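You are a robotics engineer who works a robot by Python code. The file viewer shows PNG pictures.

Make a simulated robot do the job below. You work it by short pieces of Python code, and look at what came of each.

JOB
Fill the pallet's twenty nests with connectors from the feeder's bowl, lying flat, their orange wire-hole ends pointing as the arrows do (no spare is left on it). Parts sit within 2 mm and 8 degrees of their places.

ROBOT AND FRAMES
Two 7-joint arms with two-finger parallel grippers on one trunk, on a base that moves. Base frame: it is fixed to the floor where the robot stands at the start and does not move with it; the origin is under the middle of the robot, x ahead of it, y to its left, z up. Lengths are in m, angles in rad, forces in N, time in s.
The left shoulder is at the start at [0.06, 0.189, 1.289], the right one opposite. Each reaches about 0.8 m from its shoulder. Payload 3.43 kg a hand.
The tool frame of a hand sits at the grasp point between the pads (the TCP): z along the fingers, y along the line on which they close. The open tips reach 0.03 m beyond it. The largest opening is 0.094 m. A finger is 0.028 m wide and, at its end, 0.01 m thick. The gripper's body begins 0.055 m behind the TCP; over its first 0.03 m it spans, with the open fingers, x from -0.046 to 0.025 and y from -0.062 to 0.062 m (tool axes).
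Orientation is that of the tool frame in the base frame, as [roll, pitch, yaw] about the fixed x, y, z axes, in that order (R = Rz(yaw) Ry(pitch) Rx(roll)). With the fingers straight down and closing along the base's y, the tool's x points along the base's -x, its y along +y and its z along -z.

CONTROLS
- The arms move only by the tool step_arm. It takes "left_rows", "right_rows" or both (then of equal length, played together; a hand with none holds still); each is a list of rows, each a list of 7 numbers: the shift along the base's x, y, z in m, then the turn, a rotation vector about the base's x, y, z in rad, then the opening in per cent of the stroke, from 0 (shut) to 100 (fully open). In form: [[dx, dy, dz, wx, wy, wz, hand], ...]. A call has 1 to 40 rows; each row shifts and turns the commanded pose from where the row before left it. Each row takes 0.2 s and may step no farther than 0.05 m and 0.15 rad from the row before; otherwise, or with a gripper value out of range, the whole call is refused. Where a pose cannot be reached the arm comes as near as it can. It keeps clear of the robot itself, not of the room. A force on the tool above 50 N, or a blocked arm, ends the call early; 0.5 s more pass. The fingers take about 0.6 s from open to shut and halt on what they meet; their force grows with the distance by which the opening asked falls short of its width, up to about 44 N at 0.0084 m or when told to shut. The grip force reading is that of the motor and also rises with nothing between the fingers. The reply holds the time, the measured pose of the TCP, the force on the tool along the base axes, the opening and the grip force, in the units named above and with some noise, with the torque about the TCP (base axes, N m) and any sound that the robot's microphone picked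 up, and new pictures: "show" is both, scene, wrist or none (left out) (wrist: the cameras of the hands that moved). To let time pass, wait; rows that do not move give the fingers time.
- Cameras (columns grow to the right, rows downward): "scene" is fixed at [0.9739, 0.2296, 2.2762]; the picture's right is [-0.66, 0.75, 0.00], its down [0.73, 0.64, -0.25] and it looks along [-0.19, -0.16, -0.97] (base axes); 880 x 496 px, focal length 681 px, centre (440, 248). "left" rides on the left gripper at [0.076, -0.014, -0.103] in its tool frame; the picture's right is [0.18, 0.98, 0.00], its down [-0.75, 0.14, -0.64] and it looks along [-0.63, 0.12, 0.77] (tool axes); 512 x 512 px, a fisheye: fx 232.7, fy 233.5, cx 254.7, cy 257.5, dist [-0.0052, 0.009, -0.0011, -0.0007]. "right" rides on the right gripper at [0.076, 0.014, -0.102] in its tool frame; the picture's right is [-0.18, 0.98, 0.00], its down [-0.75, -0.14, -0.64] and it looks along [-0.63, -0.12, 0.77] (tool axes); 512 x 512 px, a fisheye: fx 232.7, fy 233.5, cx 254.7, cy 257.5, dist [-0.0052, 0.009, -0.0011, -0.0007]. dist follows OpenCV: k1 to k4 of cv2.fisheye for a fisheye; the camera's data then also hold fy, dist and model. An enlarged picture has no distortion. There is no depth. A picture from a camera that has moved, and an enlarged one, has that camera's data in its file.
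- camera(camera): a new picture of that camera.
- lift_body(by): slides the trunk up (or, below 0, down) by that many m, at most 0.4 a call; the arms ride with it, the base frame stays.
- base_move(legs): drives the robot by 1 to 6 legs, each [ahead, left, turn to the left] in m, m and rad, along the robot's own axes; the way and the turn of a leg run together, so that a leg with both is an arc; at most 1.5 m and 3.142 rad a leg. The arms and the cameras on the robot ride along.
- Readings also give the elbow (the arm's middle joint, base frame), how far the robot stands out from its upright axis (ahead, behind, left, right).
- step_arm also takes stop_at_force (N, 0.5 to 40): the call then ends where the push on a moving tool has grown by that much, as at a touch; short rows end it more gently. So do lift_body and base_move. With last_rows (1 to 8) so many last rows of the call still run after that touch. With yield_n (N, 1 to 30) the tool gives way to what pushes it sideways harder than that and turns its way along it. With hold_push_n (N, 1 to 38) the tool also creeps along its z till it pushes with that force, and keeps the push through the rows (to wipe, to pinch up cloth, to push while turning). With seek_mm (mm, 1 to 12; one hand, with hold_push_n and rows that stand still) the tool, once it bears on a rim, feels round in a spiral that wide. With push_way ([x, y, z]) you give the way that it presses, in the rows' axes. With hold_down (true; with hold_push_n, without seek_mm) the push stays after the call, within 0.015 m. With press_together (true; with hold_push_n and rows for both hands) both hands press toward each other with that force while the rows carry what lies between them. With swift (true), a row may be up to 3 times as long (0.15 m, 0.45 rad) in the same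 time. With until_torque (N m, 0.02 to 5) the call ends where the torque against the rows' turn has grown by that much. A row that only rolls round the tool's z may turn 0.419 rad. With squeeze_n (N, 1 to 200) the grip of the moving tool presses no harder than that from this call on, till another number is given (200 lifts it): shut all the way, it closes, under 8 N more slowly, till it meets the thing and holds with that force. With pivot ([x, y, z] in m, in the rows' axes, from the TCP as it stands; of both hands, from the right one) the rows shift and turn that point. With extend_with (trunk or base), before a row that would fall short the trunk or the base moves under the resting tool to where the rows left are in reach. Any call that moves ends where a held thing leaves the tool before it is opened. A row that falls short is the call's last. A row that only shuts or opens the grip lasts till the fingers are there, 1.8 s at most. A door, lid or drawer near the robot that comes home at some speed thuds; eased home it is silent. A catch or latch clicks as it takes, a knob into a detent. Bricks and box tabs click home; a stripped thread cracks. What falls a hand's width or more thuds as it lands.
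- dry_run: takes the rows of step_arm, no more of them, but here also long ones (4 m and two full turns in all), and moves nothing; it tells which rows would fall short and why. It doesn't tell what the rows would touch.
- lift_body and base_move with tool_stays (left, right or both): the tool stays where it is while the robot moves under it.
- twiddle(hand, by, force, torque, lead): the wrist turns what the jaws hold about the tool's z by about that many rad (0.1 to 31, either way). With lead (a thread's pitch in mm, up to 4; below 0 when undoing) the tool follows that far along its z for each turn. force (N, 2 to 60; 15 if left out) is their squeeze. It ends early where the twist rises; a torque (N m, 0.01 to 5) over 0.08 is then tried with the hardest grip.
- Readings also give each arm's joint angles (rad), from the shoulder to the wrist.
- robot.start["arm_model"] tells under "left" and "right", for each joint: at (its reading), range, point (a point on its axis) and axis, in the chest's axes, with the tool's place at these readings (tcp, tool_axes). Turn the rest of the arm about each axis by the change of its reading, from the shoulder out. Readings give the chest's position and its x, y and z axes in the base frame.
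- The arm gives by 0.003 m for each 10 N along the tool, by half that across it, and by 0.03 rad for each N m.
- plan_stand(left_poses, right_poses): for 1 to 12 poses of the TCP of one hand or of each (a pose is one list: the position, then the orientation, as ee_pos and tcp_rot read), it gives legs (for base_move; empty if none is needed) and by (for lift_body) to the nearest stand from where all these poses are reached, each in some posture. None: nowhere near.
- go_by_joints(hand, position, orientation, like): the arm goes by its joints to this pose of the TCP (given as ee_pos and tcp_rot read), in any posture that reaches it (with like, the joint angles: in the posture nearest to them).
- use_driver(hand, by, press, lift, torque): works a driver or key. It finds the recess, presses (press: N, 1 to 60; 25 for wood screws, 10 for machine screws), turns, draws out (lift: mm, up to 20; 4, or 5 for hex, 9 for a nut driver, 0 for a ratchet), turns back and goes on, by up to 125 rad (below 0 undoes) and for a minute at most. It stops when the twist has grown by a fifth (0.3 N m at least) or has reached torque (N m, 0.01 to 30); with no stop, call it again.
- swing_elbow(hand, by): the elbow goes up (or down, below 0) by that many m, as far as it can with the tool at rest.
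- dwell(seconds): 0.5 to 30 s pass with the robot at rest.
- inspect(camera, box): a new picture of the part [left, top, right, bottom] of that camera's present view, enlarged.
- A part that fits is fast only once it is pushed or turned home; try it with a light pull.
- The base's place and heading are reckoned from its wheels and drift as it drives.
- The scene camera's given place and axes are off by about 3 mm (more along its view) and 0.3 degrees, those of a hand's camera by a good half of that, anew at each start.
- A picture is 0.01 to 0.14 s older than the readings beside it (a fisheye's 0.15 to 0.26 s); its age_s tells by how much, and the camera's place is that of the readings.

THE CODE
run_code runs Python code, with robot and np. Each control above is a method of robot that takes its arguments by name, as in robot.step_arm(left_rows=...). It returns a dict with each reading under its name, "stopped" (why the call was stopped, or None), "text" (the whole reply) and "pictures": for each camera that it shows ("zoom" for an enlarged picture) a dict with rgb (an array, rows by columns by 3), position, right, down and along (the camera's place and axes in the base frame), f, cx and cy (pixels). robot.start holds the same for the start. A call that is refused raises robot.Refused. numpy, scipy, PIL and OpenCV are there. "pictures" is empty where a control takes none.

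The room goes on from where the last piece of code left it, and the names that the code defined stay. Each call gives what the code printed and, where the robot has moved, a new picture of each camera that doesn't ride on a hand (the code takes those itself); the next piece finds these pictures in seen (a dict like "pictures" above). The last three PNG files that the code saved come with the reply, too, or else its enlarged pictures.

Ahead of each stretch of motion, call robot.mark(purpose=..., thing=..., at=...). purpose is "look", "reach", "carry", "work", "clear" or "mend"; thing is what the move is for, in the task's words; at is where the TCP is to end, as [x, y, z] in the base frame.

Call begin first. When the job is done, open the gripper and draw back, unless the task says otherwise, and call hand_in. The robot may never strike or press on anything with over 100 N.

Request:
begin()

```text
The code runs in /workdir/runs/start0.
t: 0.0
left_ee_pos: [0.3794, 0.1665, 1.2558]
left_tcp_rot: [-3.141, -0.002, -3.141]
left_wrist_force: [0.1, -0.1, -1.1]
left_ft_torque: [0.01, 0.02, 0.01]
left_finger_gap: 0.0938
left_grasp_force: 0.1
left_joint angles: [-0.068, 0.143, 0.014, 2.063, 0.0, 0.92, 0.068]
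left_elbow: [0.1443, 0.1824, 1.5999]
right_ee_pos: [0.3151, -0.1526, 1.2528]
right_tcp_rot: [-3.141, -0.001, -3.141]
right_wrist_force: [-0.1, -0.4, 0.3]
right_ft_torque: [0.0, 0.0, -0.01]
right_finger_gap: 0.0938
right_grasp_force: 0.0
right_joint angles: [-0.141, -0.08, 0.11, 2.236, 0.0, 0.876, 0.141]
right_elbow: [0.0869, -0.1848, 1.6041]
trunk travel left (down, up): [-0.861, 0.129]
robot x, y, heading: [0.0051, -0.0014, 0.001]
stands out: [0.425, 0.23, 0.259, 0.263]
chest position: [0.0012, 0.0014, 1.2891]
chest axes: [[1.0, 0.0, -0.0008], [0.0, 1.0, 0.0], [0.0008, 0.0, 1.0]]
at 0 s; pictures: scene
```

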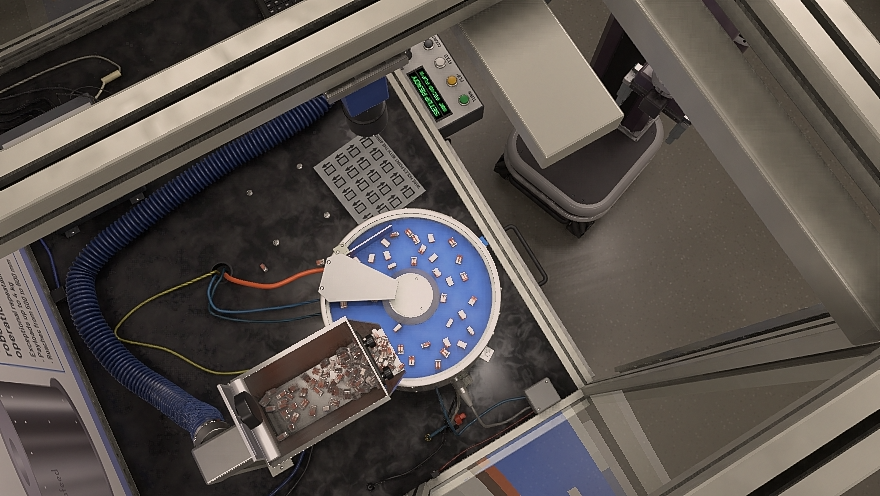

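```python
from PIL import Image
import cv2, json
print(robot.start.keys())
for k,v in robot.start.items():
    if k not in('pictures','text'): print(k, v)
for k,v in robot.start['pictures'].items():
    print(k,{a:b for a,b in v.items() if a!='rgb'})
def save(p,n): Image.fromarray(np.asarray(p['rgb']).astype(np.uint8)).save(n)
r=robot.inspect(camera='scene',box=[300,120,440,240]); zp=r['pictures']['zoom']; save(zp,'pal.png'); print(r['text']); print({a:b for a,b in zp.items() if a!='rgb'}, zp['rgb'].shape)
r=robot.inspect(camera='scene',box=[310,200,510,400]); zb=r['pictures']['zoom']; save(zb,'bowl.png')
r=robot.inspect(camera='scene',box=[380,20,500,140]); zc=r['pictures']['zoom']; save(zc,'ctl.png')
```

```text
dict_keys(['stopped', 'text', 't', 'left_ee_pos', 'left_tcp_rot', 'left_wrist_force', 'left_ft_torque', 'left_finger_gap', 'left_grasp_force', 'left_joint angles', 'left_elbow', 'right_ee_pos', 'right_tcp_rot', 'right_wrist_force', 'right_ft_torque', 'right_finger_gap', 'right_grasp_force', 'right_joint angles', 'right_elbow', 'trunk travel left (down, up)', 'robot x, y, heading', 'stands out', 'chest position', 'chest axes', 'pictures', 'arm_model'])
stopped None
t 0.0
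left_ee_pos [0.3794, 0.1665, 1.2558]
left_tcp_rot [-3.141, -0.002, -3.141]
left_wrist_force [0.1, -0.1, -1.1]
left_ft_torque [0.01, 0.02, 0.01]
left_finger_gap 0.0938
left_grasp_force 0.1
left_joint angles [-0.068, 0.143, 0.014, 2.063, 0.0, 0.92, 0.068]
left_elbow [0.1443, 0.1824, 1.5999]
right_ee_pos [0.3151, -0.1526, 1.2528]
right_tcp_rot [-3.141, -0.001, -3.141]
right_wrist_force [-0.1, -0.4, 0.3]
right_ft_torque [0.0, 0.0, -0.01]
right_finger_gap 0.0938
right_grasp_force 0.0
right_joint angles [-0.141, -0.08, 0.11, 2.236, 0.0, 0.876, 0.141]
right_elbow [0.0869, -0.1848, 1.6041]
trunk travel left (down, up) [-0.861, 0.129]
robot x, y, heading [0.0051, -0.0014, 0.001]
stands out [0.425, 0.23, 0.259, 0.263]
chest position [0.0012, 0.0014, 1.2891]
chest axes [[1.0, 0.0, -0.0008], [0.0, 1.0, 0.0], [0.0008, 0.0, 1.0]]
arm_model {'left': {'at': [-0.06842, 0.14382, 0.01414, 2.06298, 0.0, 0.92066, 0.06842], 'range': [[-2.25147, 2.25147], [-0.31416, 2.70526], [-0.45379, 1.65806], [0.03491, 2.56563], [-2.86234, 2.86234], [-2.00713, 0.95993], [-3.00197, 3.00197]], 'point': [[0.0591, 0.1888, -0.0995], [0.059, 0.1888, 0.0005], [0.0816, 0.1872, 0.1576], [0.1405, 0.1832, 0.309], [0.2302, 0.177, 0.2842], [0.3764, 0.167, 0.173], [0.3764, 0.167, 0.103]], 'axis': [[-0.0008, 0.0, 1.0], [0.0684, 0.9977, 0.0001], [0.0684, 0.9977, 0.0001], [0.0684, 0.9977, 0.0001], [-0.7946, 0.0544, 0.6047], [0.0684, 0.9977, 0.0001], [-0.0008, 0.0, 1.0]], 'slides': [False, False, False, False, False, False, False], 'tcp': [0.3765, 0.167, -0.032], 'tool_axes': [[-1.0, 0.0, -0.0008], [0.0, 1.0, 0.0], [0.0008, 0.0, -1.0]]}, 'right': {'at': [-0.14137, -0.08046, 0.10961, 2.23612, 0.0, 0.87616, 0.14137], 'range': [[-2.25147, 2.25147], [-0.31416, 2.70526], [-0.45379, 1.65806], [0.03491, 2.56563], [-2.86234, 2.86234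], [-2.00713, 0.95993], [-3.00197, 3.00197]], 'point': [[0.0591, -0.1888, -0.0996], [0.059, -0.1889, 0.0004], [0.0462, -0.1907, 0.1587], [0.085, -0.1851, 0.3164], [0.1728, -0.1726, 0.2877], [0.3129, -0.1527, 0.1701], [0.3129, -0.1527, 0.1001]], 'axis': [[0.0008, 0.0, -1.0], [-0.1409, 0.99, -0.0001], [-0.1409, 0.99, -0.0001], [-0.1409, 0.99, -0.0001], [0.7613, 0.1083, -0.6393], [-0.141, 0.99, -0.0001], [0.001, 0.0, -1.0]], 'slides': [False, False, False, False, False, False, False], 'tcp': [0.3131, -0.1527, -0.0349], 'tool_axes': [[-1.0, -0.0001, -0.001], [-0.0001, 1.0, 0.0], [0.001, 0.0, -1.0]]}}
scene {'position': array([0.9739, 0.2296, 2.2762]), 'right': array([-0.6606,  0.7507,  0.    ]), 'down': array([ 0.7271,  0.6398, -0.249 ]), 'along': array([-0.1869, -0.1645, -0.9685]), 'f': 681.4, 'cx': 440.0, 'cy': 248.0, 'age_s': 0.082}
right {'position': array([ 0.2387, -0.1388,  1.3558]), 'right': array([ 1.838e-01,  9.829e-01, -1.000e-04]), 'down': array([ 0.7544, -0.1409,  0.6411]), 'along': array([ 0.6301, -0.1179, -0.7675]), 'f': 232.7, 'cx': 254.7, 'cy': 257.5, 'fy': 233.5, 'dist': array([-0.0052,  0.009 , -0.0011, -0.0007]), 'model': 'fisheye', 'age_s': 0.171}
left {'position': array([0.3032, 0.1545, 1.3584]), 'right': array([-0.184 ,  0.9829,  0.002 ]), 'down': array([0.7551, 0.14  , 0.6405]), 'along': array([ 0.6292,  0.1195, -0.768 ]), 'f': 232.7, 'cx': 254.7, 'cy': 257.5, 'fy': 233.5, 'dist': array([-0.0052,  0.009 , -0.0011, -0.0007]), 'model': 'fisheye', 'age_s': 0.219}
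4.13 times; it has an f, cx and cy of its own
{'position': array([0.9739, 0.2296, 2.2762]), 'right': array([-0.6606,  0.7507,  0.    ]), 'down': array([ 0.7271,  0.6398, -0.249 ]), 'along': array([-0.1869, -0.1645, -0.9685]), 'f': 2816.3, 'cx': 729.3, 'cy': 529.1, 'age_s': 0.082} (496, 880, 3)
at 0 s; pictures: pal.png, bowl.png, ctl.png
```

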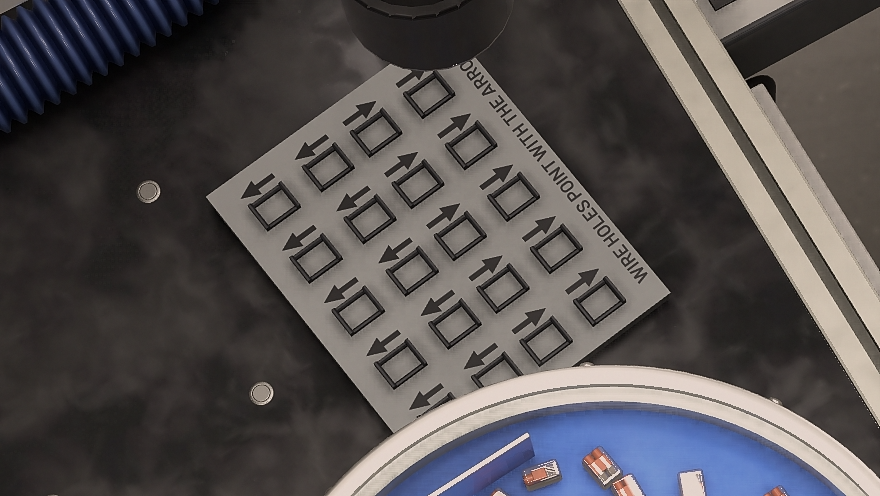

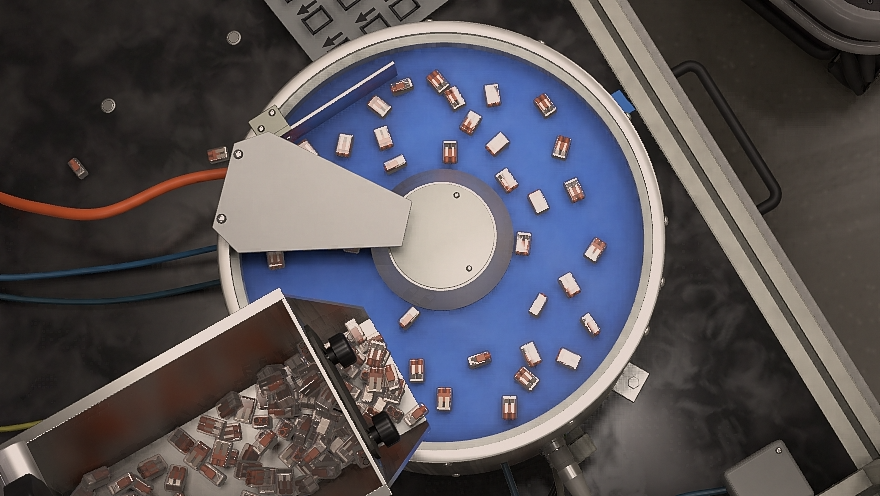

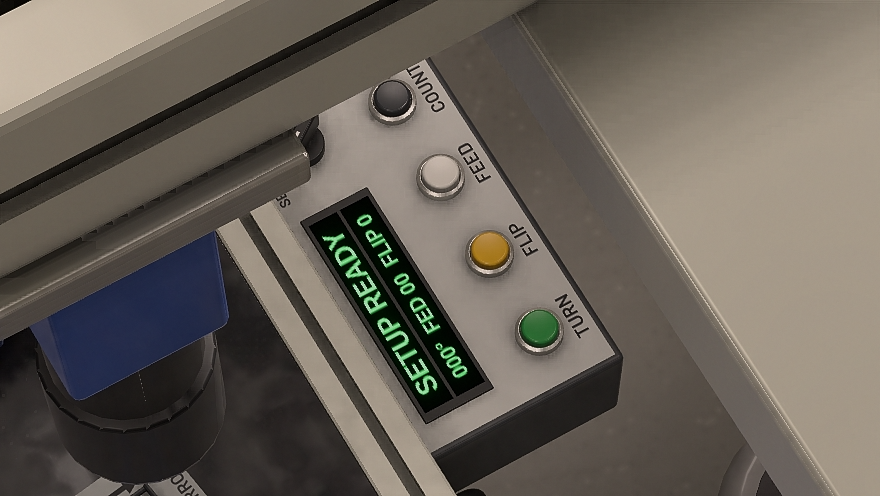

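```python
for c in ('left','right'):
    r=robot.camera(camera=c); 
    im=Image.fromarray(r['pictures'][c]['rgb']).resize((1024,1024),Image.LANCZOS); im.save(c+'.png')
S0=robot.start['pictures']['scene']
Image.fromarray(S0['rgb']).resize((1760,992),Image.LANCZOS).save('scene.png')
```

```text
at 0 s; pictures: left.png, right.png, scene.png
```

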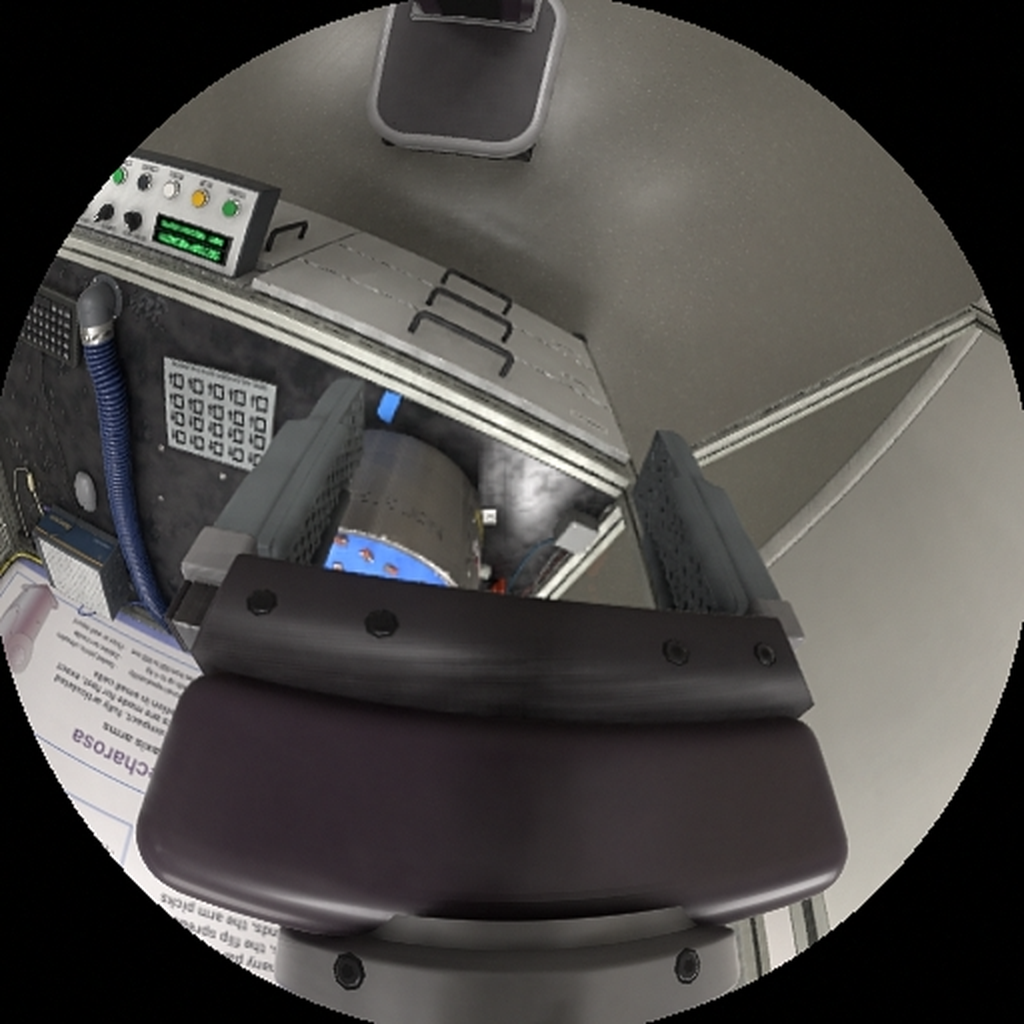

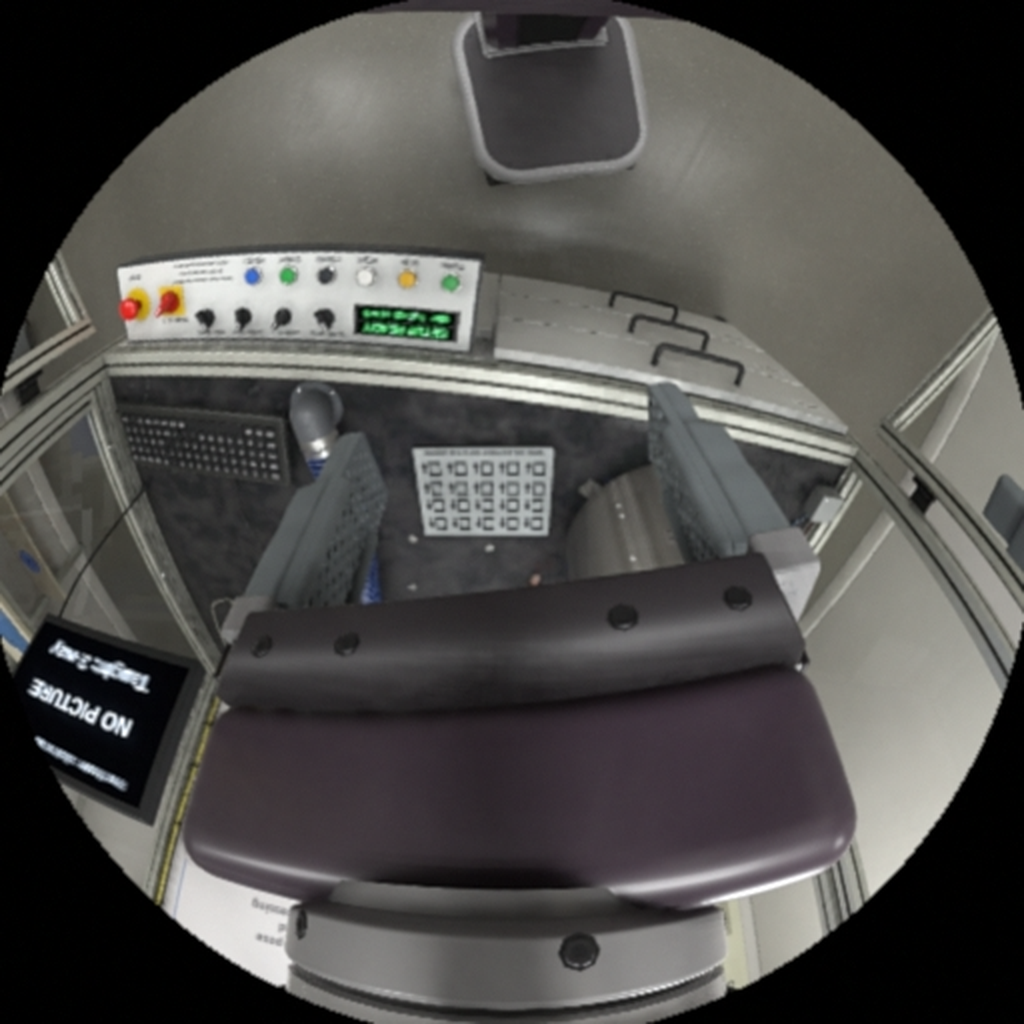

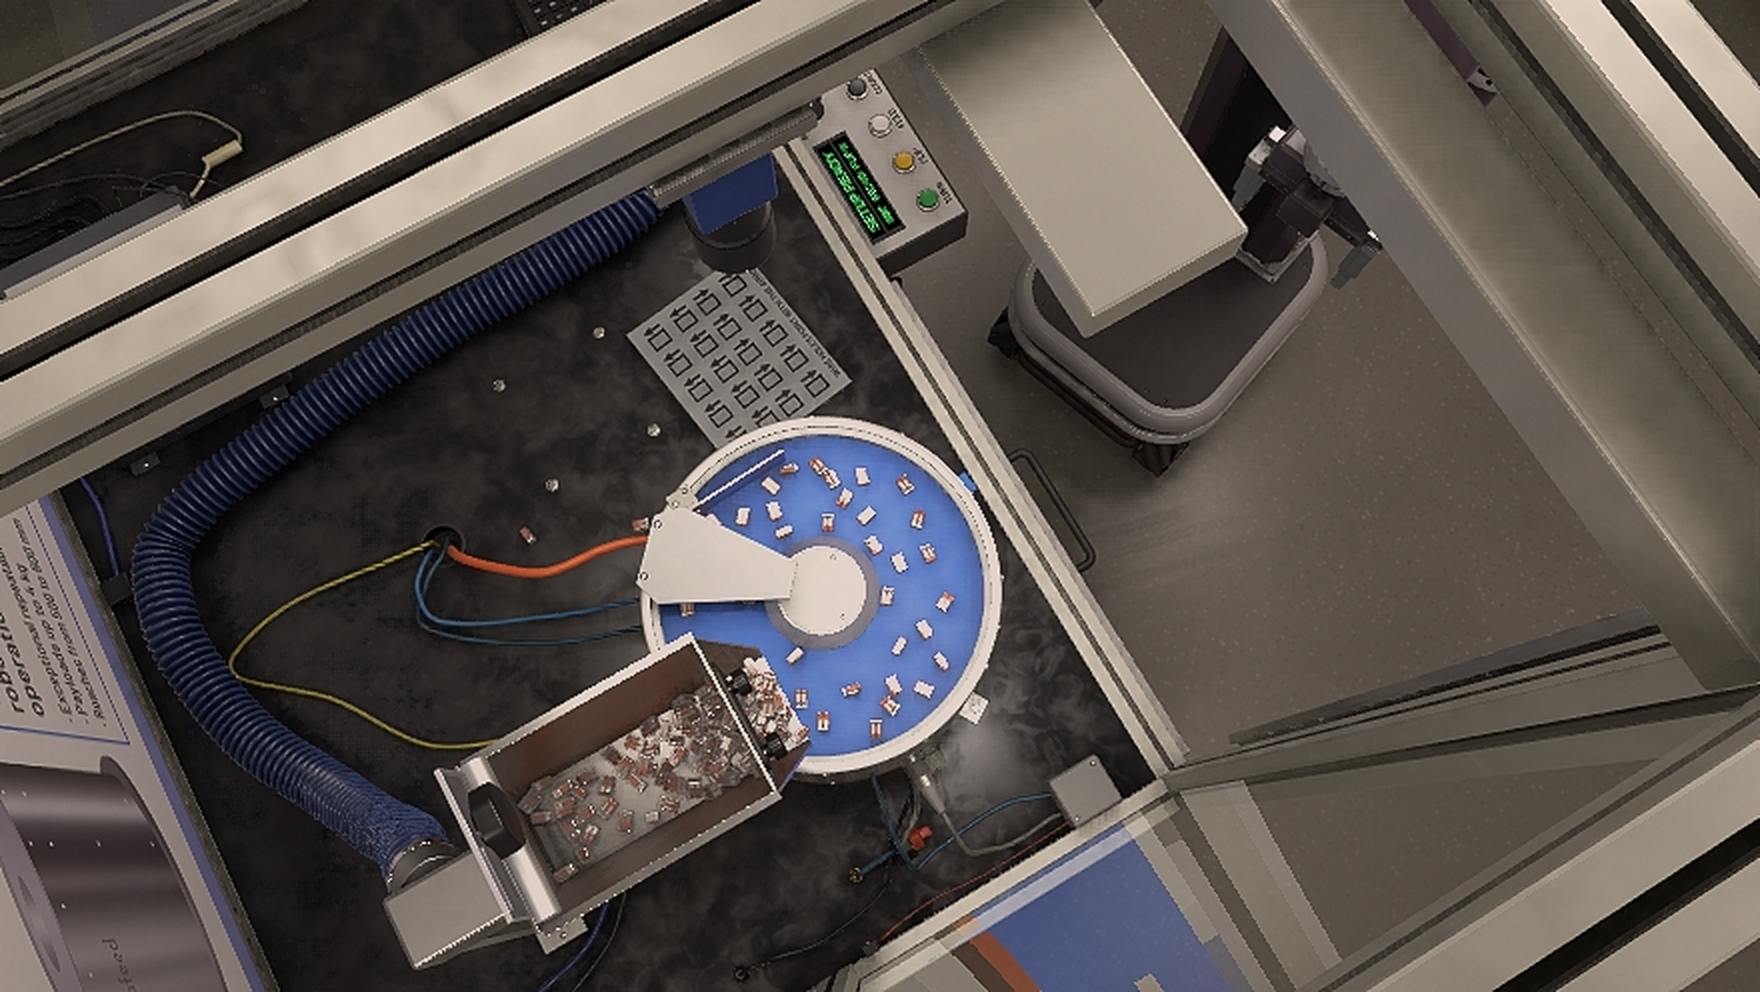

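```python
def zoom(cam,box,name=None,rot=False):
    r=robot.inspect(camera=cam,box=box); p=r['pictures']['zoom']
    if name:
        a=p['rgb'][::-1,::-1] if rot else p['rgb']
        Image.fromarray(np.ascontiguousarray(a)).save(name)
    return p
z1=zoom('right',[55,100,160,200],'a.png',True)
z2=zoom('right',[150,100,250,200],'b.png',True)
zRp=zoom('right',[195,200,290,295],'c.png')
print({a:b for a,b in zRp.items() if a!='rgb'}, zRp['rgb'].shape)
```

```text
{'position': array([ 0.2387, -0.1388,  1.3558]), 'right': array([ 1.838e-01,  9.829e-01, -1.000e-04]), 'down': array([ 0.7544, -0.1409,  0.6411]), 'along': array([ 0.6301, -0.1179, -0.7675]), 'f': 1206.3, 'cx': 323.2, 'cy': 311.1, 'age_s': 0.171} (512, 512, 3)
at 0 s; pictures: a.png, b.png, c.png
```

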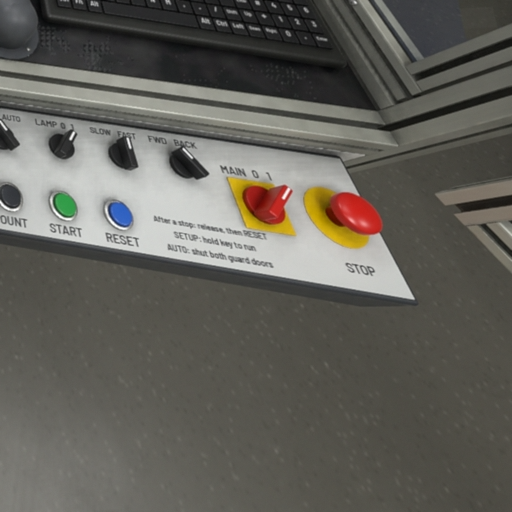

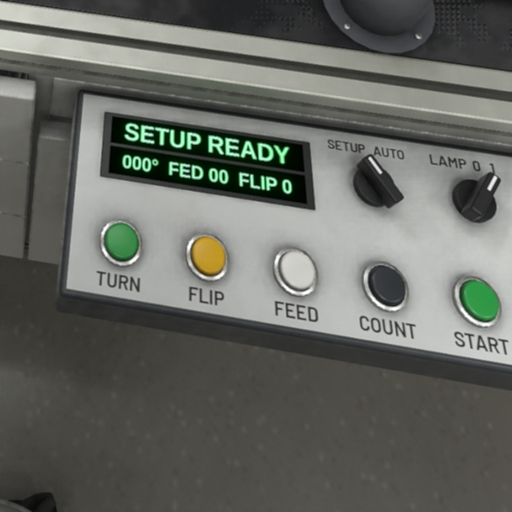

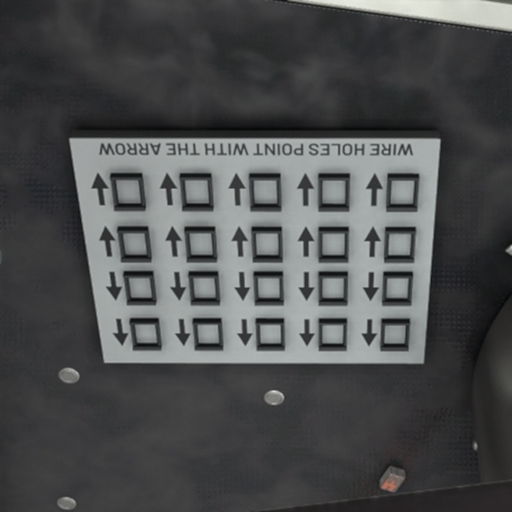

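```python
zs={}
for i,box in enumerate([[370,220,480,282],[400,262,490,330],[385,315,485,378]]):
    zs[i]=zoom('scene',box,f'z{i}.png'); print(zs[i]['f'],zs[i]['cx'],zs[i]['cy'])
```

```text
5451.0 560.0 224.0
4970.0 403.5 -102.1
5364.5 479.4 -527.5
at 0 s; pictures: z0.png, z1.png, z2.png
```

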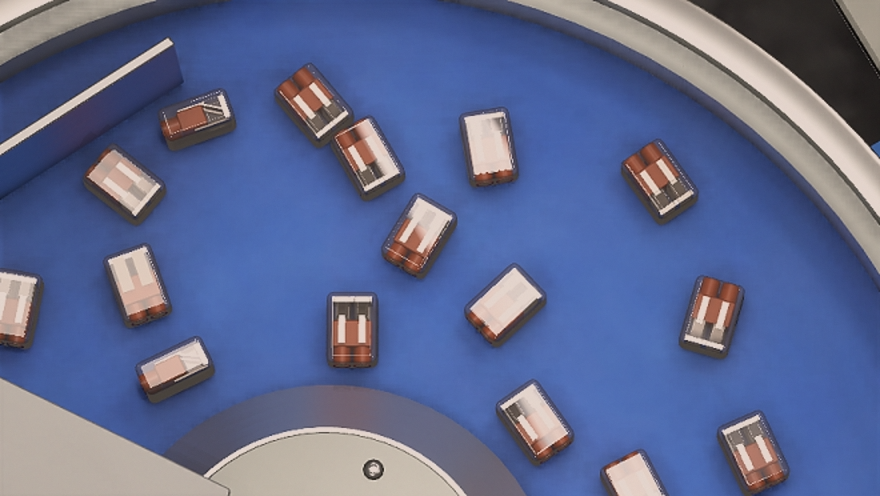

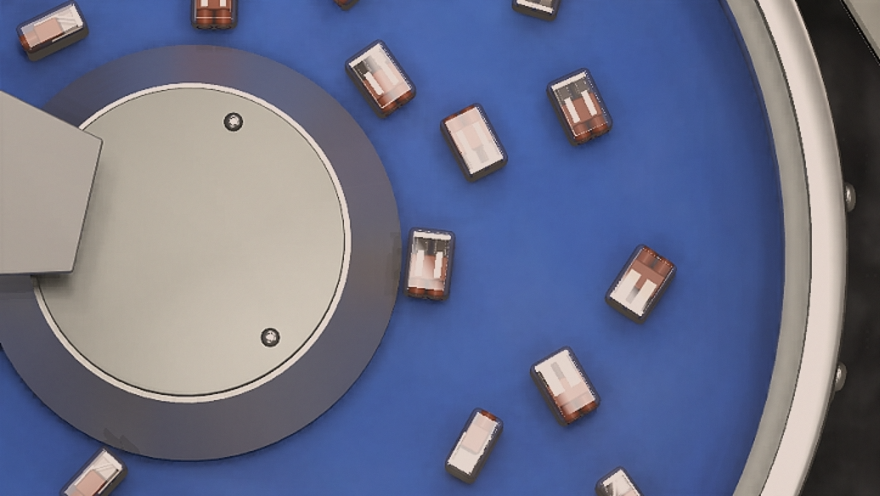

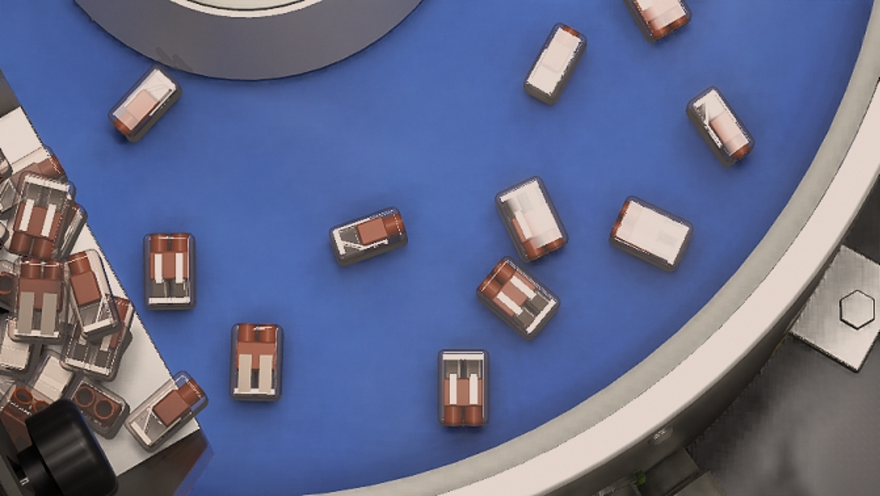

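```python
def ray(p,u,v):
    if p.get('model')=='fisheye':
        x=(u-p['cx'])/p['f']; y=(v-p['cy'])/p['fy']
        td=np.hypot(x,y); k=p['dist']; t=td
        for _ in range(10):
            t=td/(1+k[0]*t**2+k[1]*t**4+k[2]*t**6+k[3]*t**8)
        s=np.sin(t)/max(td,1e-9)
        d=p['right']*x*s+p['down']*y*s+p['along']*np.cos(t)
    else:
        d=p['right']*(u-p['cx'])/p['f']+p['down']*(v-p['cy'])/p['f']+p['along']
    return np.array(p['position'],float), d/np.linalg.norm(d)
def proj(p,X):
    X=np.asarray(X,float); d=X-p['position']
    x=d@p['right']; y=d@p['down']; z=d@p['along']
    if p.get('model')=='fisheye':
        r=np.hypot(x,y); t=np.arctan2(r,z); k=p['dist']
        td=t*(1+k[0]*t**2+k[1]*t**4+k[2]*t**6+k[3]*t**8)
        return np.stack([p['cx']+p['f']*td*x/np.maximum(r,1e-9),p['cy']+p['fy']*td*y/np.maximum(r,1e-9)],-1)
    return np.stack([p['cx']+p['f']*x/z,p['cy']+p['f']*y/z],-1)
def onz(p,u,v,z):
    o,d=ray(p,u,v); return o+d*(z-o[2])/d[2]
def tri(*obs):
    A=np.zeros((3,3)); b=np.zeros(3); rs=[]
    for p,u,v in obs:
        o,d=ray(p,u,v); M=np.eye(3)-np.outer(d,d); A+=M; b+=M@o; rs.append((o,M))
    X=np.linalg.solve(A,b); return X,[round(float(np.linalg.norm(M@(X-o))),4) for o,M in rs]
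np.set_printoptions(precision=4,suppress=True,linewidth=160)
print(tri((zp,206,197),(zRp,104,363)))
print(tri((zp,670,293),(zRp,440,138)))
print(tri((zp,148,191),(zRp,68,375)))
print(tri((zp,261,393),(zRp,274,397)))
print(tri((zp,599,301),(zRp,402,191)))
print(tri((zp,274,206),(zRp,146,333)))
zLb=zoom('left',[155,205,255,305],'a.png')
zLb2=zoom('left',[160,255,230,305],'b.png')
zLp=zoom('left',[70,165,150,245],'c.png')
```

```text
(array([ 0.7341, -0.3773,  0.7734]), [0.0003, 0.0003])
(array([ 0.6033, -0.1407,  0.7752]), [0.0002, 0.0002])
(array([ 0.7513, -0.4099,  0.7602]), [0.0005, 0.0005])
(array([ 0.7961, -0.2775,  0.7609]), [0.0002, 0.0002])
(array([ 0.6336, -0.1668,  0.777 ]), [0.0004, 0.0004])
(array([ 0.7128, -0.3432,  0.7752]), [0.0009, 0.0009])
at 0 s; pictures: a.png, b.png, c.png
```

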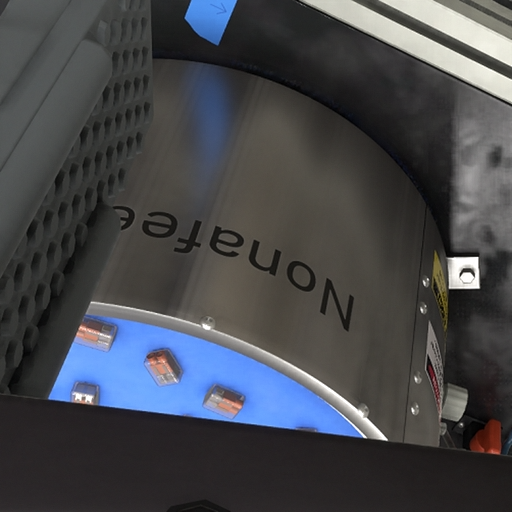

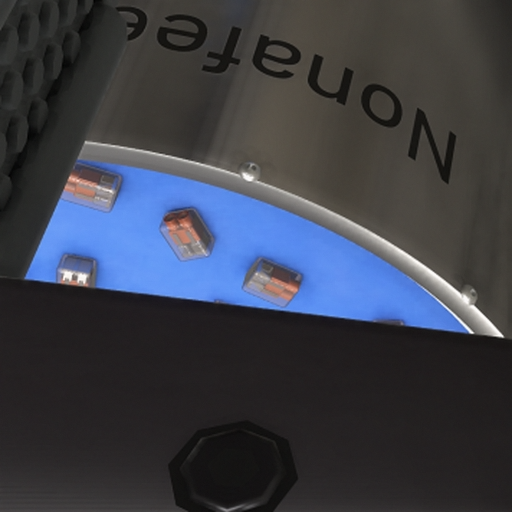

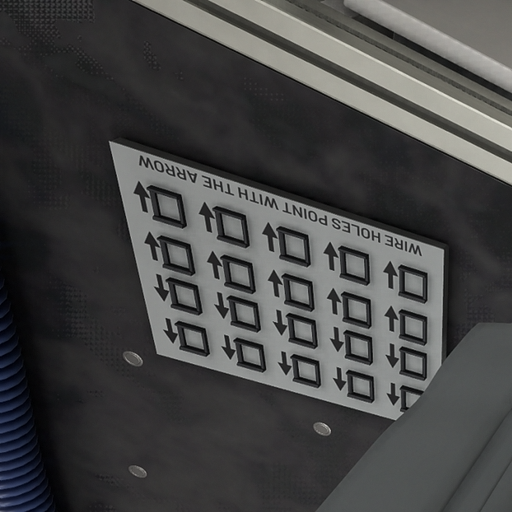

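```python
bp={1:(402,87),2:(437,80),3:(455,97),4:(492,95),5:(545,104),6:(379,105),7:(471,122),8:(383,138),9:(345,145),11:(395,163),12:(450,152),13:(497,143),14:(562,147),15:(507,180),16:(539,202),17:(573,190),18:(523,243),19:(596,250),20:(569,285),21:(538,304),22:(591,324),23:(531,353),24:(568,358),25:(526,378),26:(479,359),27:(510,407),28:(444,399),29:(417,370),30:(409,317)}
for q in [(93,186),(187,234),(273,280),(77,270)]:
    res=[(tri((zb,*bp[k]),(zLb2,*q)),k) for k in bp]
    res.sort(key=lambda r:r[0][1][0]); print(q,res[:3])
print(tri((zb,664,255),(zLb2,250,171)))
print(tri((zb,662,282),(zLb2,250,171)))
print(tri((zb,665,222),(zLb2,250,171)))
print(tri((zb,631,381),(zLb,466,273)))
print(tri((zp,206,197),(zRp,104,363),(zLp,157,353)))
print(tri((zp,670,293),(zRp,440,138),(zLp,444,249)))
print(tri((zRp,70,138),(zLp,109,141)))
```

```text
(93, 186) [((array([0.6972, 0.0217, 0.9709]), [0.0036, 0.0036]), 5), ((array([0.7393, 0.0076, 0.9294]), [0.004, 0.004]), 13), ((array([0.7525, 0.0179, 0.9161]), [0.0104, 0.0104]), 15)]
(187, 234) [((array([0.7146, 0.0541, 0.9712]), [0.0027, 0.0027]), 14), ((array([0.8843, 0.0229, 0.8109]), [0.0064, 0.0064]), 30), ((array([0.753 , 0.0551, 0.9346]), [0.0074, 0.0074]), 16)]
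(273, 280) [((array([0.7863, 0.0762, 0.923 ]), [0.0025, 0.0025]), 18), ((array([0.7348, 0.0837, 0.9695]), [0.003, 0.003]), 17), ((array([0.9141, 0.0618, 0.8074]), [0.0031, 0.0031]), 29)]
(77, 270) [((array([0.704 , 0.0262, 1.0035]), [0.0028, 0.0028]), 5), ((array([0.7457, 0.0129, 0.9665]), [0.0031, 0.0031]), 13), ((array([0.7586, 0.0231, 0.9546]), [0.0109, 0.0109]), 15)]
(array([0.7144, 0.1195, 0.9385]), [0.0474, 0.0474])
(array([0.7284, 0.1245, 0.9257]), [0.055, 0.055])
(array([0.6981, 0.1131, 0.9538]), [0.0379, 0.0379])
(array([0.7945, 0.2127, 0.7706]), [0.0033, 0.0033])
(array([ 0.7352, -0.3765,  0.7718]), [0.0021, 0.001, 0.003])
(array([ 0.6043, -0.1393,  0.7728]), [0.0026, 0.0012, 0.0035])
(array([ 0.5702, -0.3473,  0.7665]), [0.0002, 0.0002])
at 0 s; pictures: none, as the robot has not moved
```

```python
from PIL import ImageDraw
def ortho(p,z,xr,yr,res,grid=None):
    # picture: up = +x, left = +y
    xs=np.arange(xr[1],xr[0],-res); ys=np.arange(yr[1],yr[0],-res)
    X,Y=np.meshgrid(xs,ys,indexing='ij')
    P=np.stack([X,Y,np.full_like(X,z)],-1)
    uv=proj(p,P).astype(np.float32)
    im=cv2.remap(np.ascontiguousarray(p['rgb']),uv[...,0],uv[...,1],cv2.INTER_CUBIC)
    if grid:
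        for x in np.arange(np.ceil(xr[0]/grid)*grid,xr[1],grid):
            r=int(round((xr[1]-x)/res)); cv2.line(im,(0,r),(im.shape[1],r),(0,255,0),1); cv2.putText(im,f'{x:.2f}',(2,r-2),0,0.4,(255,255,0),1)
        for y in np.arange(np.ceil(yr[0]/grid)*grid,yr[1],grid):
            c=int(round((yr[1]-y)/res)); cv2.line(im,(c,0),(c,im.shape[0]),(0,255,0),1); cv2.putText(im,f'{y:.2f}',(c+2,12),0,0.4,(255,255,0),1)
    return im
L0=robot.start['pictures']['left']; R0=robot.start['pictures']['right']
Image.fromarray(ortho(S0,0.97,(0.55,1.1),(-0.25,0.3),0.0006,0.05)).save('a.png')
Image.fromarray(ortho(S0,0.76,(0.1,1.3),(-0.7,0.6),0.0013,0.1)).save('b.png')
Image.fromarray(ortho(R0,0.76,(0.0,1.2),(-1.0,0.6),0.0014,0.1)).save('c.png')
```

```text
at 0 s; pictures: a.png, b.png, c.png
```

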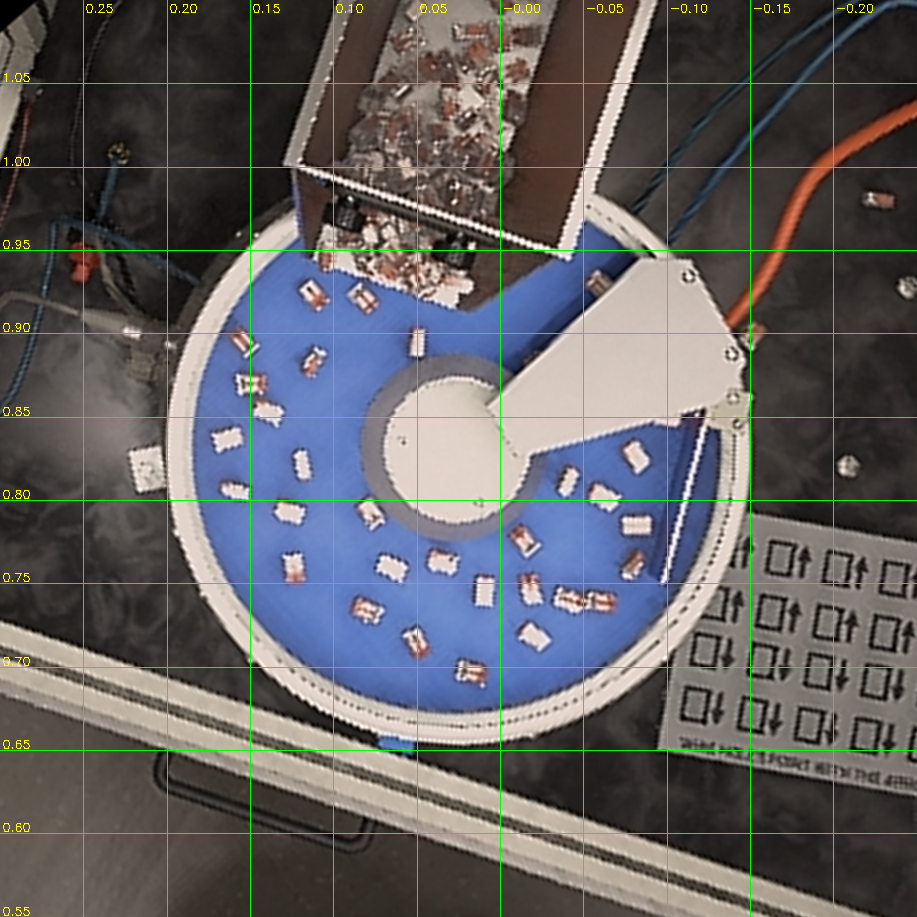

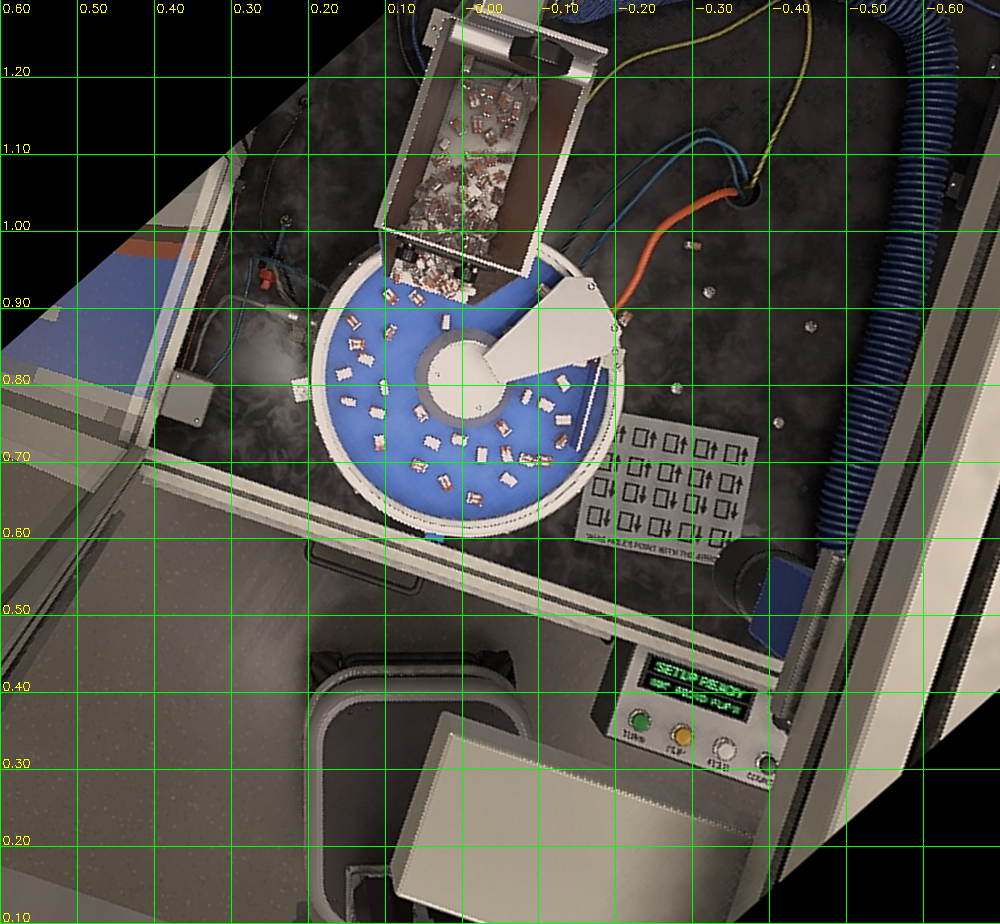

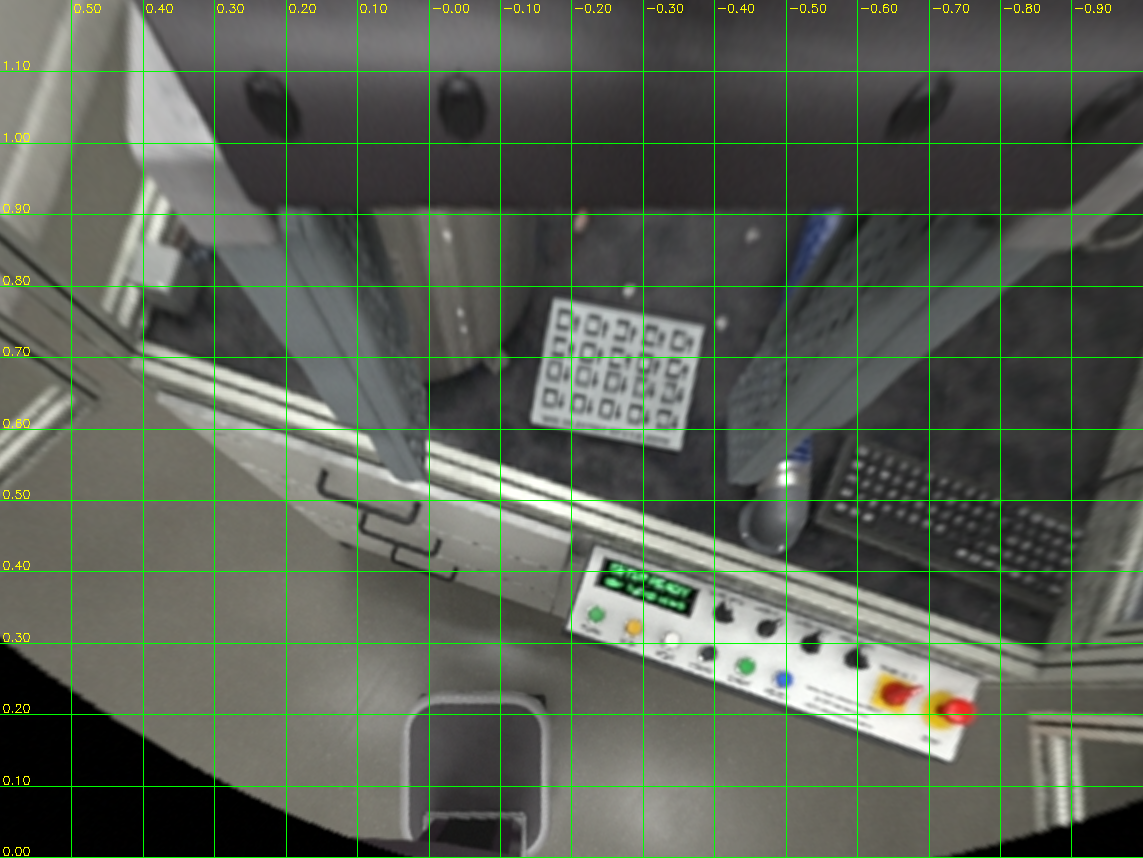

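```python
from scipy.spatial.transform import Rotation as Rot
def Rm(rpy): return Rot.from_euler('xyz',rpy).as_matrix()
def plane_view(p,O,U,V,ur,vr,res,grid=None):
    us=np.arange(ur[0],ur[1],res); vs=np.arange(vr[0],vr[1],res)
    Vv,Uu=np.meshgrid(vs,us,indexing='ij')
    P=O+Uu[...,None]*U+Vv[...,None]*V
    uv=proj(p,P).astype(np.float32)
    im=cv2.remap(np.ascontiguousarray(p['rgb']),uv[...,0],uv[...,1],cv2.INTER_CUBIC)
    if grid:
        for u in np.arange(np.ceil(ur[0]/grid)*grid,ur[1],grid):
            c=int(round((u-ur[0])/res)); cv2.line(im,(c,0),(c,im.shape[0]),(0,255,0),1); cv2.putText(im,f'{u:.3f}',(c+2,12),0,0.4,(255,255,0),1)
        for v in np.arange(np.ceil(vr[0]/grid)*grid,vr[1],grid):
            r=int(round((v-vr[0])/res)); cv2.line(im,(0,r),(im.shape[1],r),(0,255,0),1); cv2.putText(im,f'{v:.3f}',(2,r-2),0,0.4,(255,255,0),1)
    return im
st=robot.start
RL=Rm(st['left_tcp_rot']); PL=np.array(st['left_ee_pos'])
zf1=zoom('left',[90,180,210,300]); zf2=zoom('left',[295,200,415,320])
a=plane_view(zf1,PL-0.0469*RL[:,1],RL[:,0],RL[:,2],(-0.03,0.03),(-0.05,0.04),0.00012,0.01)
b=plane_view(zf2,PL+0.0469*RL[:,1],RL[:,0],RL[:,2],(-0.03,0.03),(-0.05,0.04),0.00012,0.01)
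Image.fromarray(np.hstack([a,b])).save('a.png')
Image.fromarray(np.hstack([zf1['rgb'],zf2['rgb']])).resize((1536,768),Image.LANCZOS).save('b.png')
th=np.radians(-18.7); nC=np.array([np.cos(th),np.sin(th),0]); tC=np.array([-np.sin(th),np.cos(th),0])
def onn(p,u,v,n):
    o,d=ray(p,u,v); return o+d*(n-o@nC)/(d@nC)
print('top beam',onn(S0,603,0,0.555),onn(S0,825,345,0.555))
# handles, right & left cameras
for a_,b_ in [((657,347),(418,314)),((742,368),(512,360)),((632,316),(435,289)),((707,333),(510,322)),((613,294),(447,272)),((676,305),(511,298))]:
    X,e=tri((R0,a_[0]/2,a_[1]/2),(L0,b_[0]/2,b_[1]/2)); print(X,e,round(X@nC,3),round(X@tC,3))
X,e=tri((R0,482/2,259/2),(L0,281/2,187/2)); print('panel',X,e,X@nC,X@tC)
X,e=tri((R0,451/2,283/2),(L0,231/2,208/2),(S0,464,99.5)); print('turn',X,e,X@nC,X@tC)
zc1=zoom('left',[120,80,320,280],'c.png')
```

```text
top beam [0.621  0.1035 1.7679] [0.7277 0.4187 1.7348]
[0.5136 0.0518 0.6519] [0.0009, 0.0009] 0.47 0.214
[0.568  0.2097 0.6479] [0.0006, 0.0006] 0.471 0.381
[0.5121 0.0526 0.4731] [0.0009, 0.0009] 0.468 0.214
[0.5522 0.2027 0.4938] [0.0037, 0.0037] 0.458 0.369
[0.5117 0.0528 0.2844] [0.0004, 0.0004] 0.468 0.214
[0.5526 0.2063 0.281 ] [0.0024, 0.0024] 0.457 0.373
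panel [ 0.3293 -0.1969  0.6336] [0.0069, 0.0069] 0.3750120862581897 -0.08090521044092165
turn [ 0.3477 -0.2398  0.7168] [0.0013, 0.0039, 0.0042] 0.40620296171161707 -0.11564824964586633
at 0 s; pictures: a.png, b.png, c.png
```

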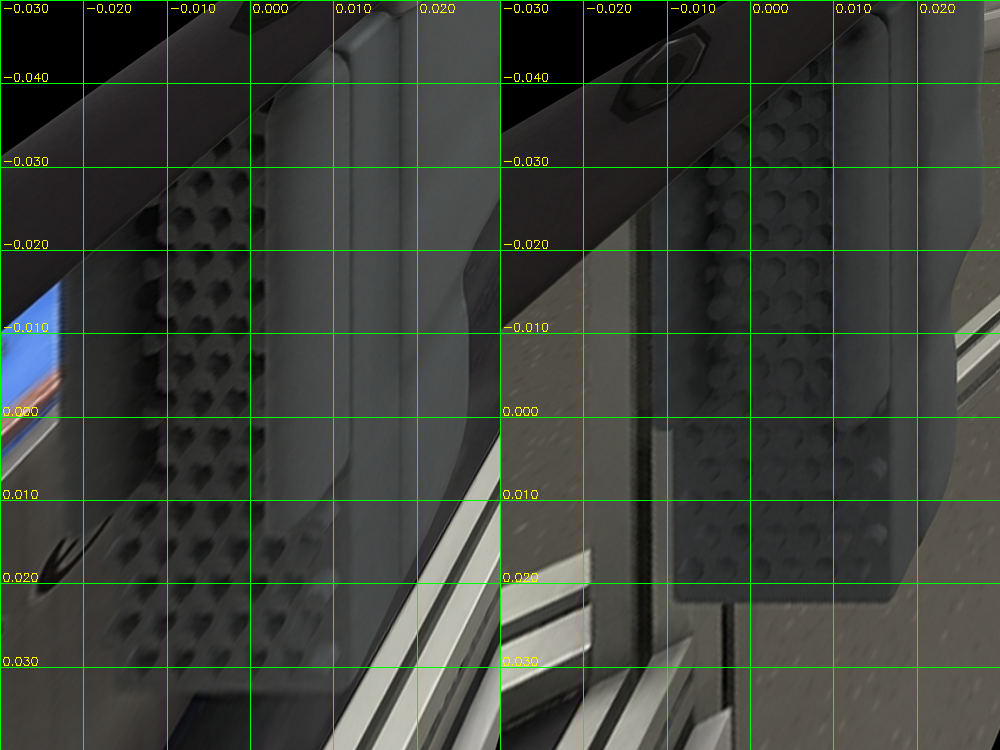

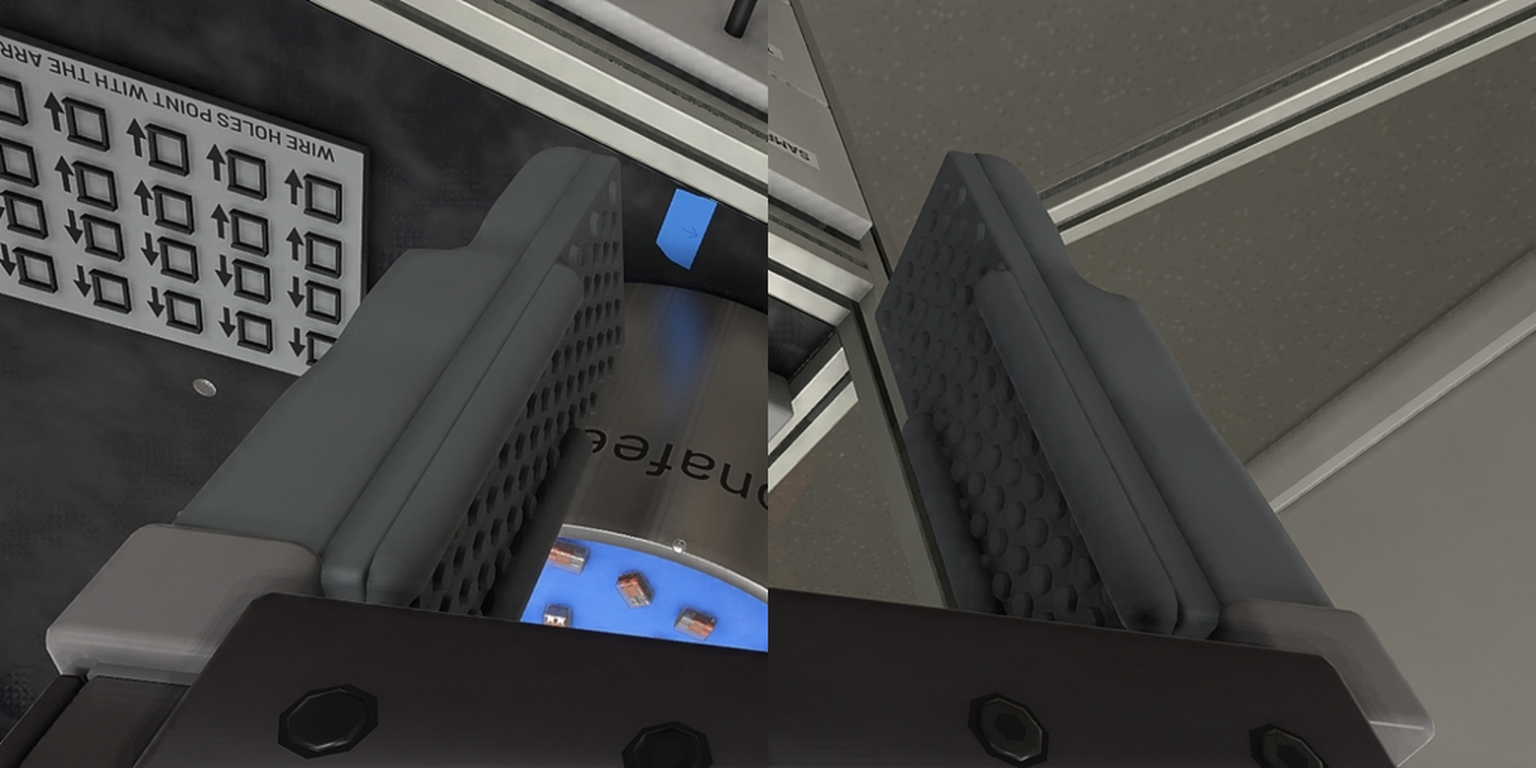

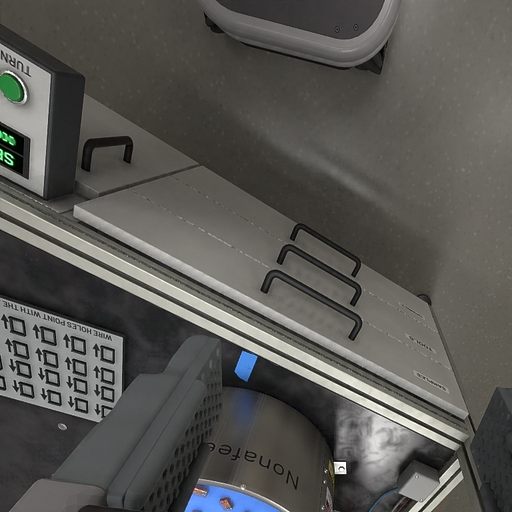

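```python
r=robot.camera(camera='left'); print(r.keys()); print(r['text']); print(r['pictures']['left']['position'])
nestR=[[(128,191),(197,191),(265,191),(334,191),(402,191)],[(135,243),(201,243),(268,243),(334,243),(400,243)],[(140,287),(204,287),(268,287),(333,287),(397,287)],[(146,333),(208,333),(270,333),(333,333),(395,333)]]
NP=np.array([[onz(zRp,u,v,0.776) for u,v in row] for row in nestR]); print(NP[...,:2])
print(np.linalg.norm(np.diff(NP,axis=0),axis=-1)); print(np.linalg.norm(np.diff(NP,axis=1),axis=-1))
d=(NP[:,-1]-NP[:,0]).mean(0); print(np.degrees(np.arctan2(d[1],d[0]))-90)
# base outline at several heights
ims=[]
for z in (0.2,0.25):
    a=ortho(R0,z,(-0.15,0.4),(-0.3,0.3),0.0012,0.05); b=ortho(S0,z,(-0.15,0.4),(-0.3,0.3),0.0012,0.05); ims.append(np.hstack([a,b]))
Image.fromarray(np.vstack(ims)).save('a.png')
zq=zoom('scene',[315,215,415,335],'b.png')
zq2=zoom('right',[270,215,350,295],'c.png')
```

```text
dict_keys(['stopped', 'text', 'taken', 'pictures'])
taken
[0.3032 0.1545 1.3584]
[[[ 0.605  -0.3222]
  [ 0.6124 -0.283 ]
  [ 0.6196 -0.2443]
  [ 0.6269 -0.2051]
  [ 0.6341 -0.1665]]

 [[ 0.6419 -0.3287]
  [ 0.6491 -0.29  ]
  [ 0.6565 -0.2506]
  [ 0.6637 -0.2118]
  [ 0.671  -0.173 ]]

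 [[ 0.675  -0.3352]
  [ 0.6822 -0.2965]
  [ 0.6894 -0.2577]
  [ 0.6968 -0.2184]
  [ 0.704  -0.1796]]

 [[ 0.7118 -0.342 ]
  [ 0.7191 -0.3032]
  [ 0.7263 -0.2645]
  [ 0.7337 -0.2251]
  [ 0.7409 -0.1863]]]
[[0.0374 0.0374 0.0374 0.0374 0.0374]
 [0.0337 0.0337 0.0337 0.0337 0.0337]
 [0.0375 0.0375 0.0375 0.0375 0.0375]]
[[0.0399 0.0393 0.0399 0.0393]
 [0.0395 0.0401 0.0395 0.0395]
 [0.0394 0.0394 0.04   0.0394]
 [0.0394 0.0394 0.0401 0.0394]]
-10.587420193018318
at 0 s; pictures: a.png, b.png, c.png
```

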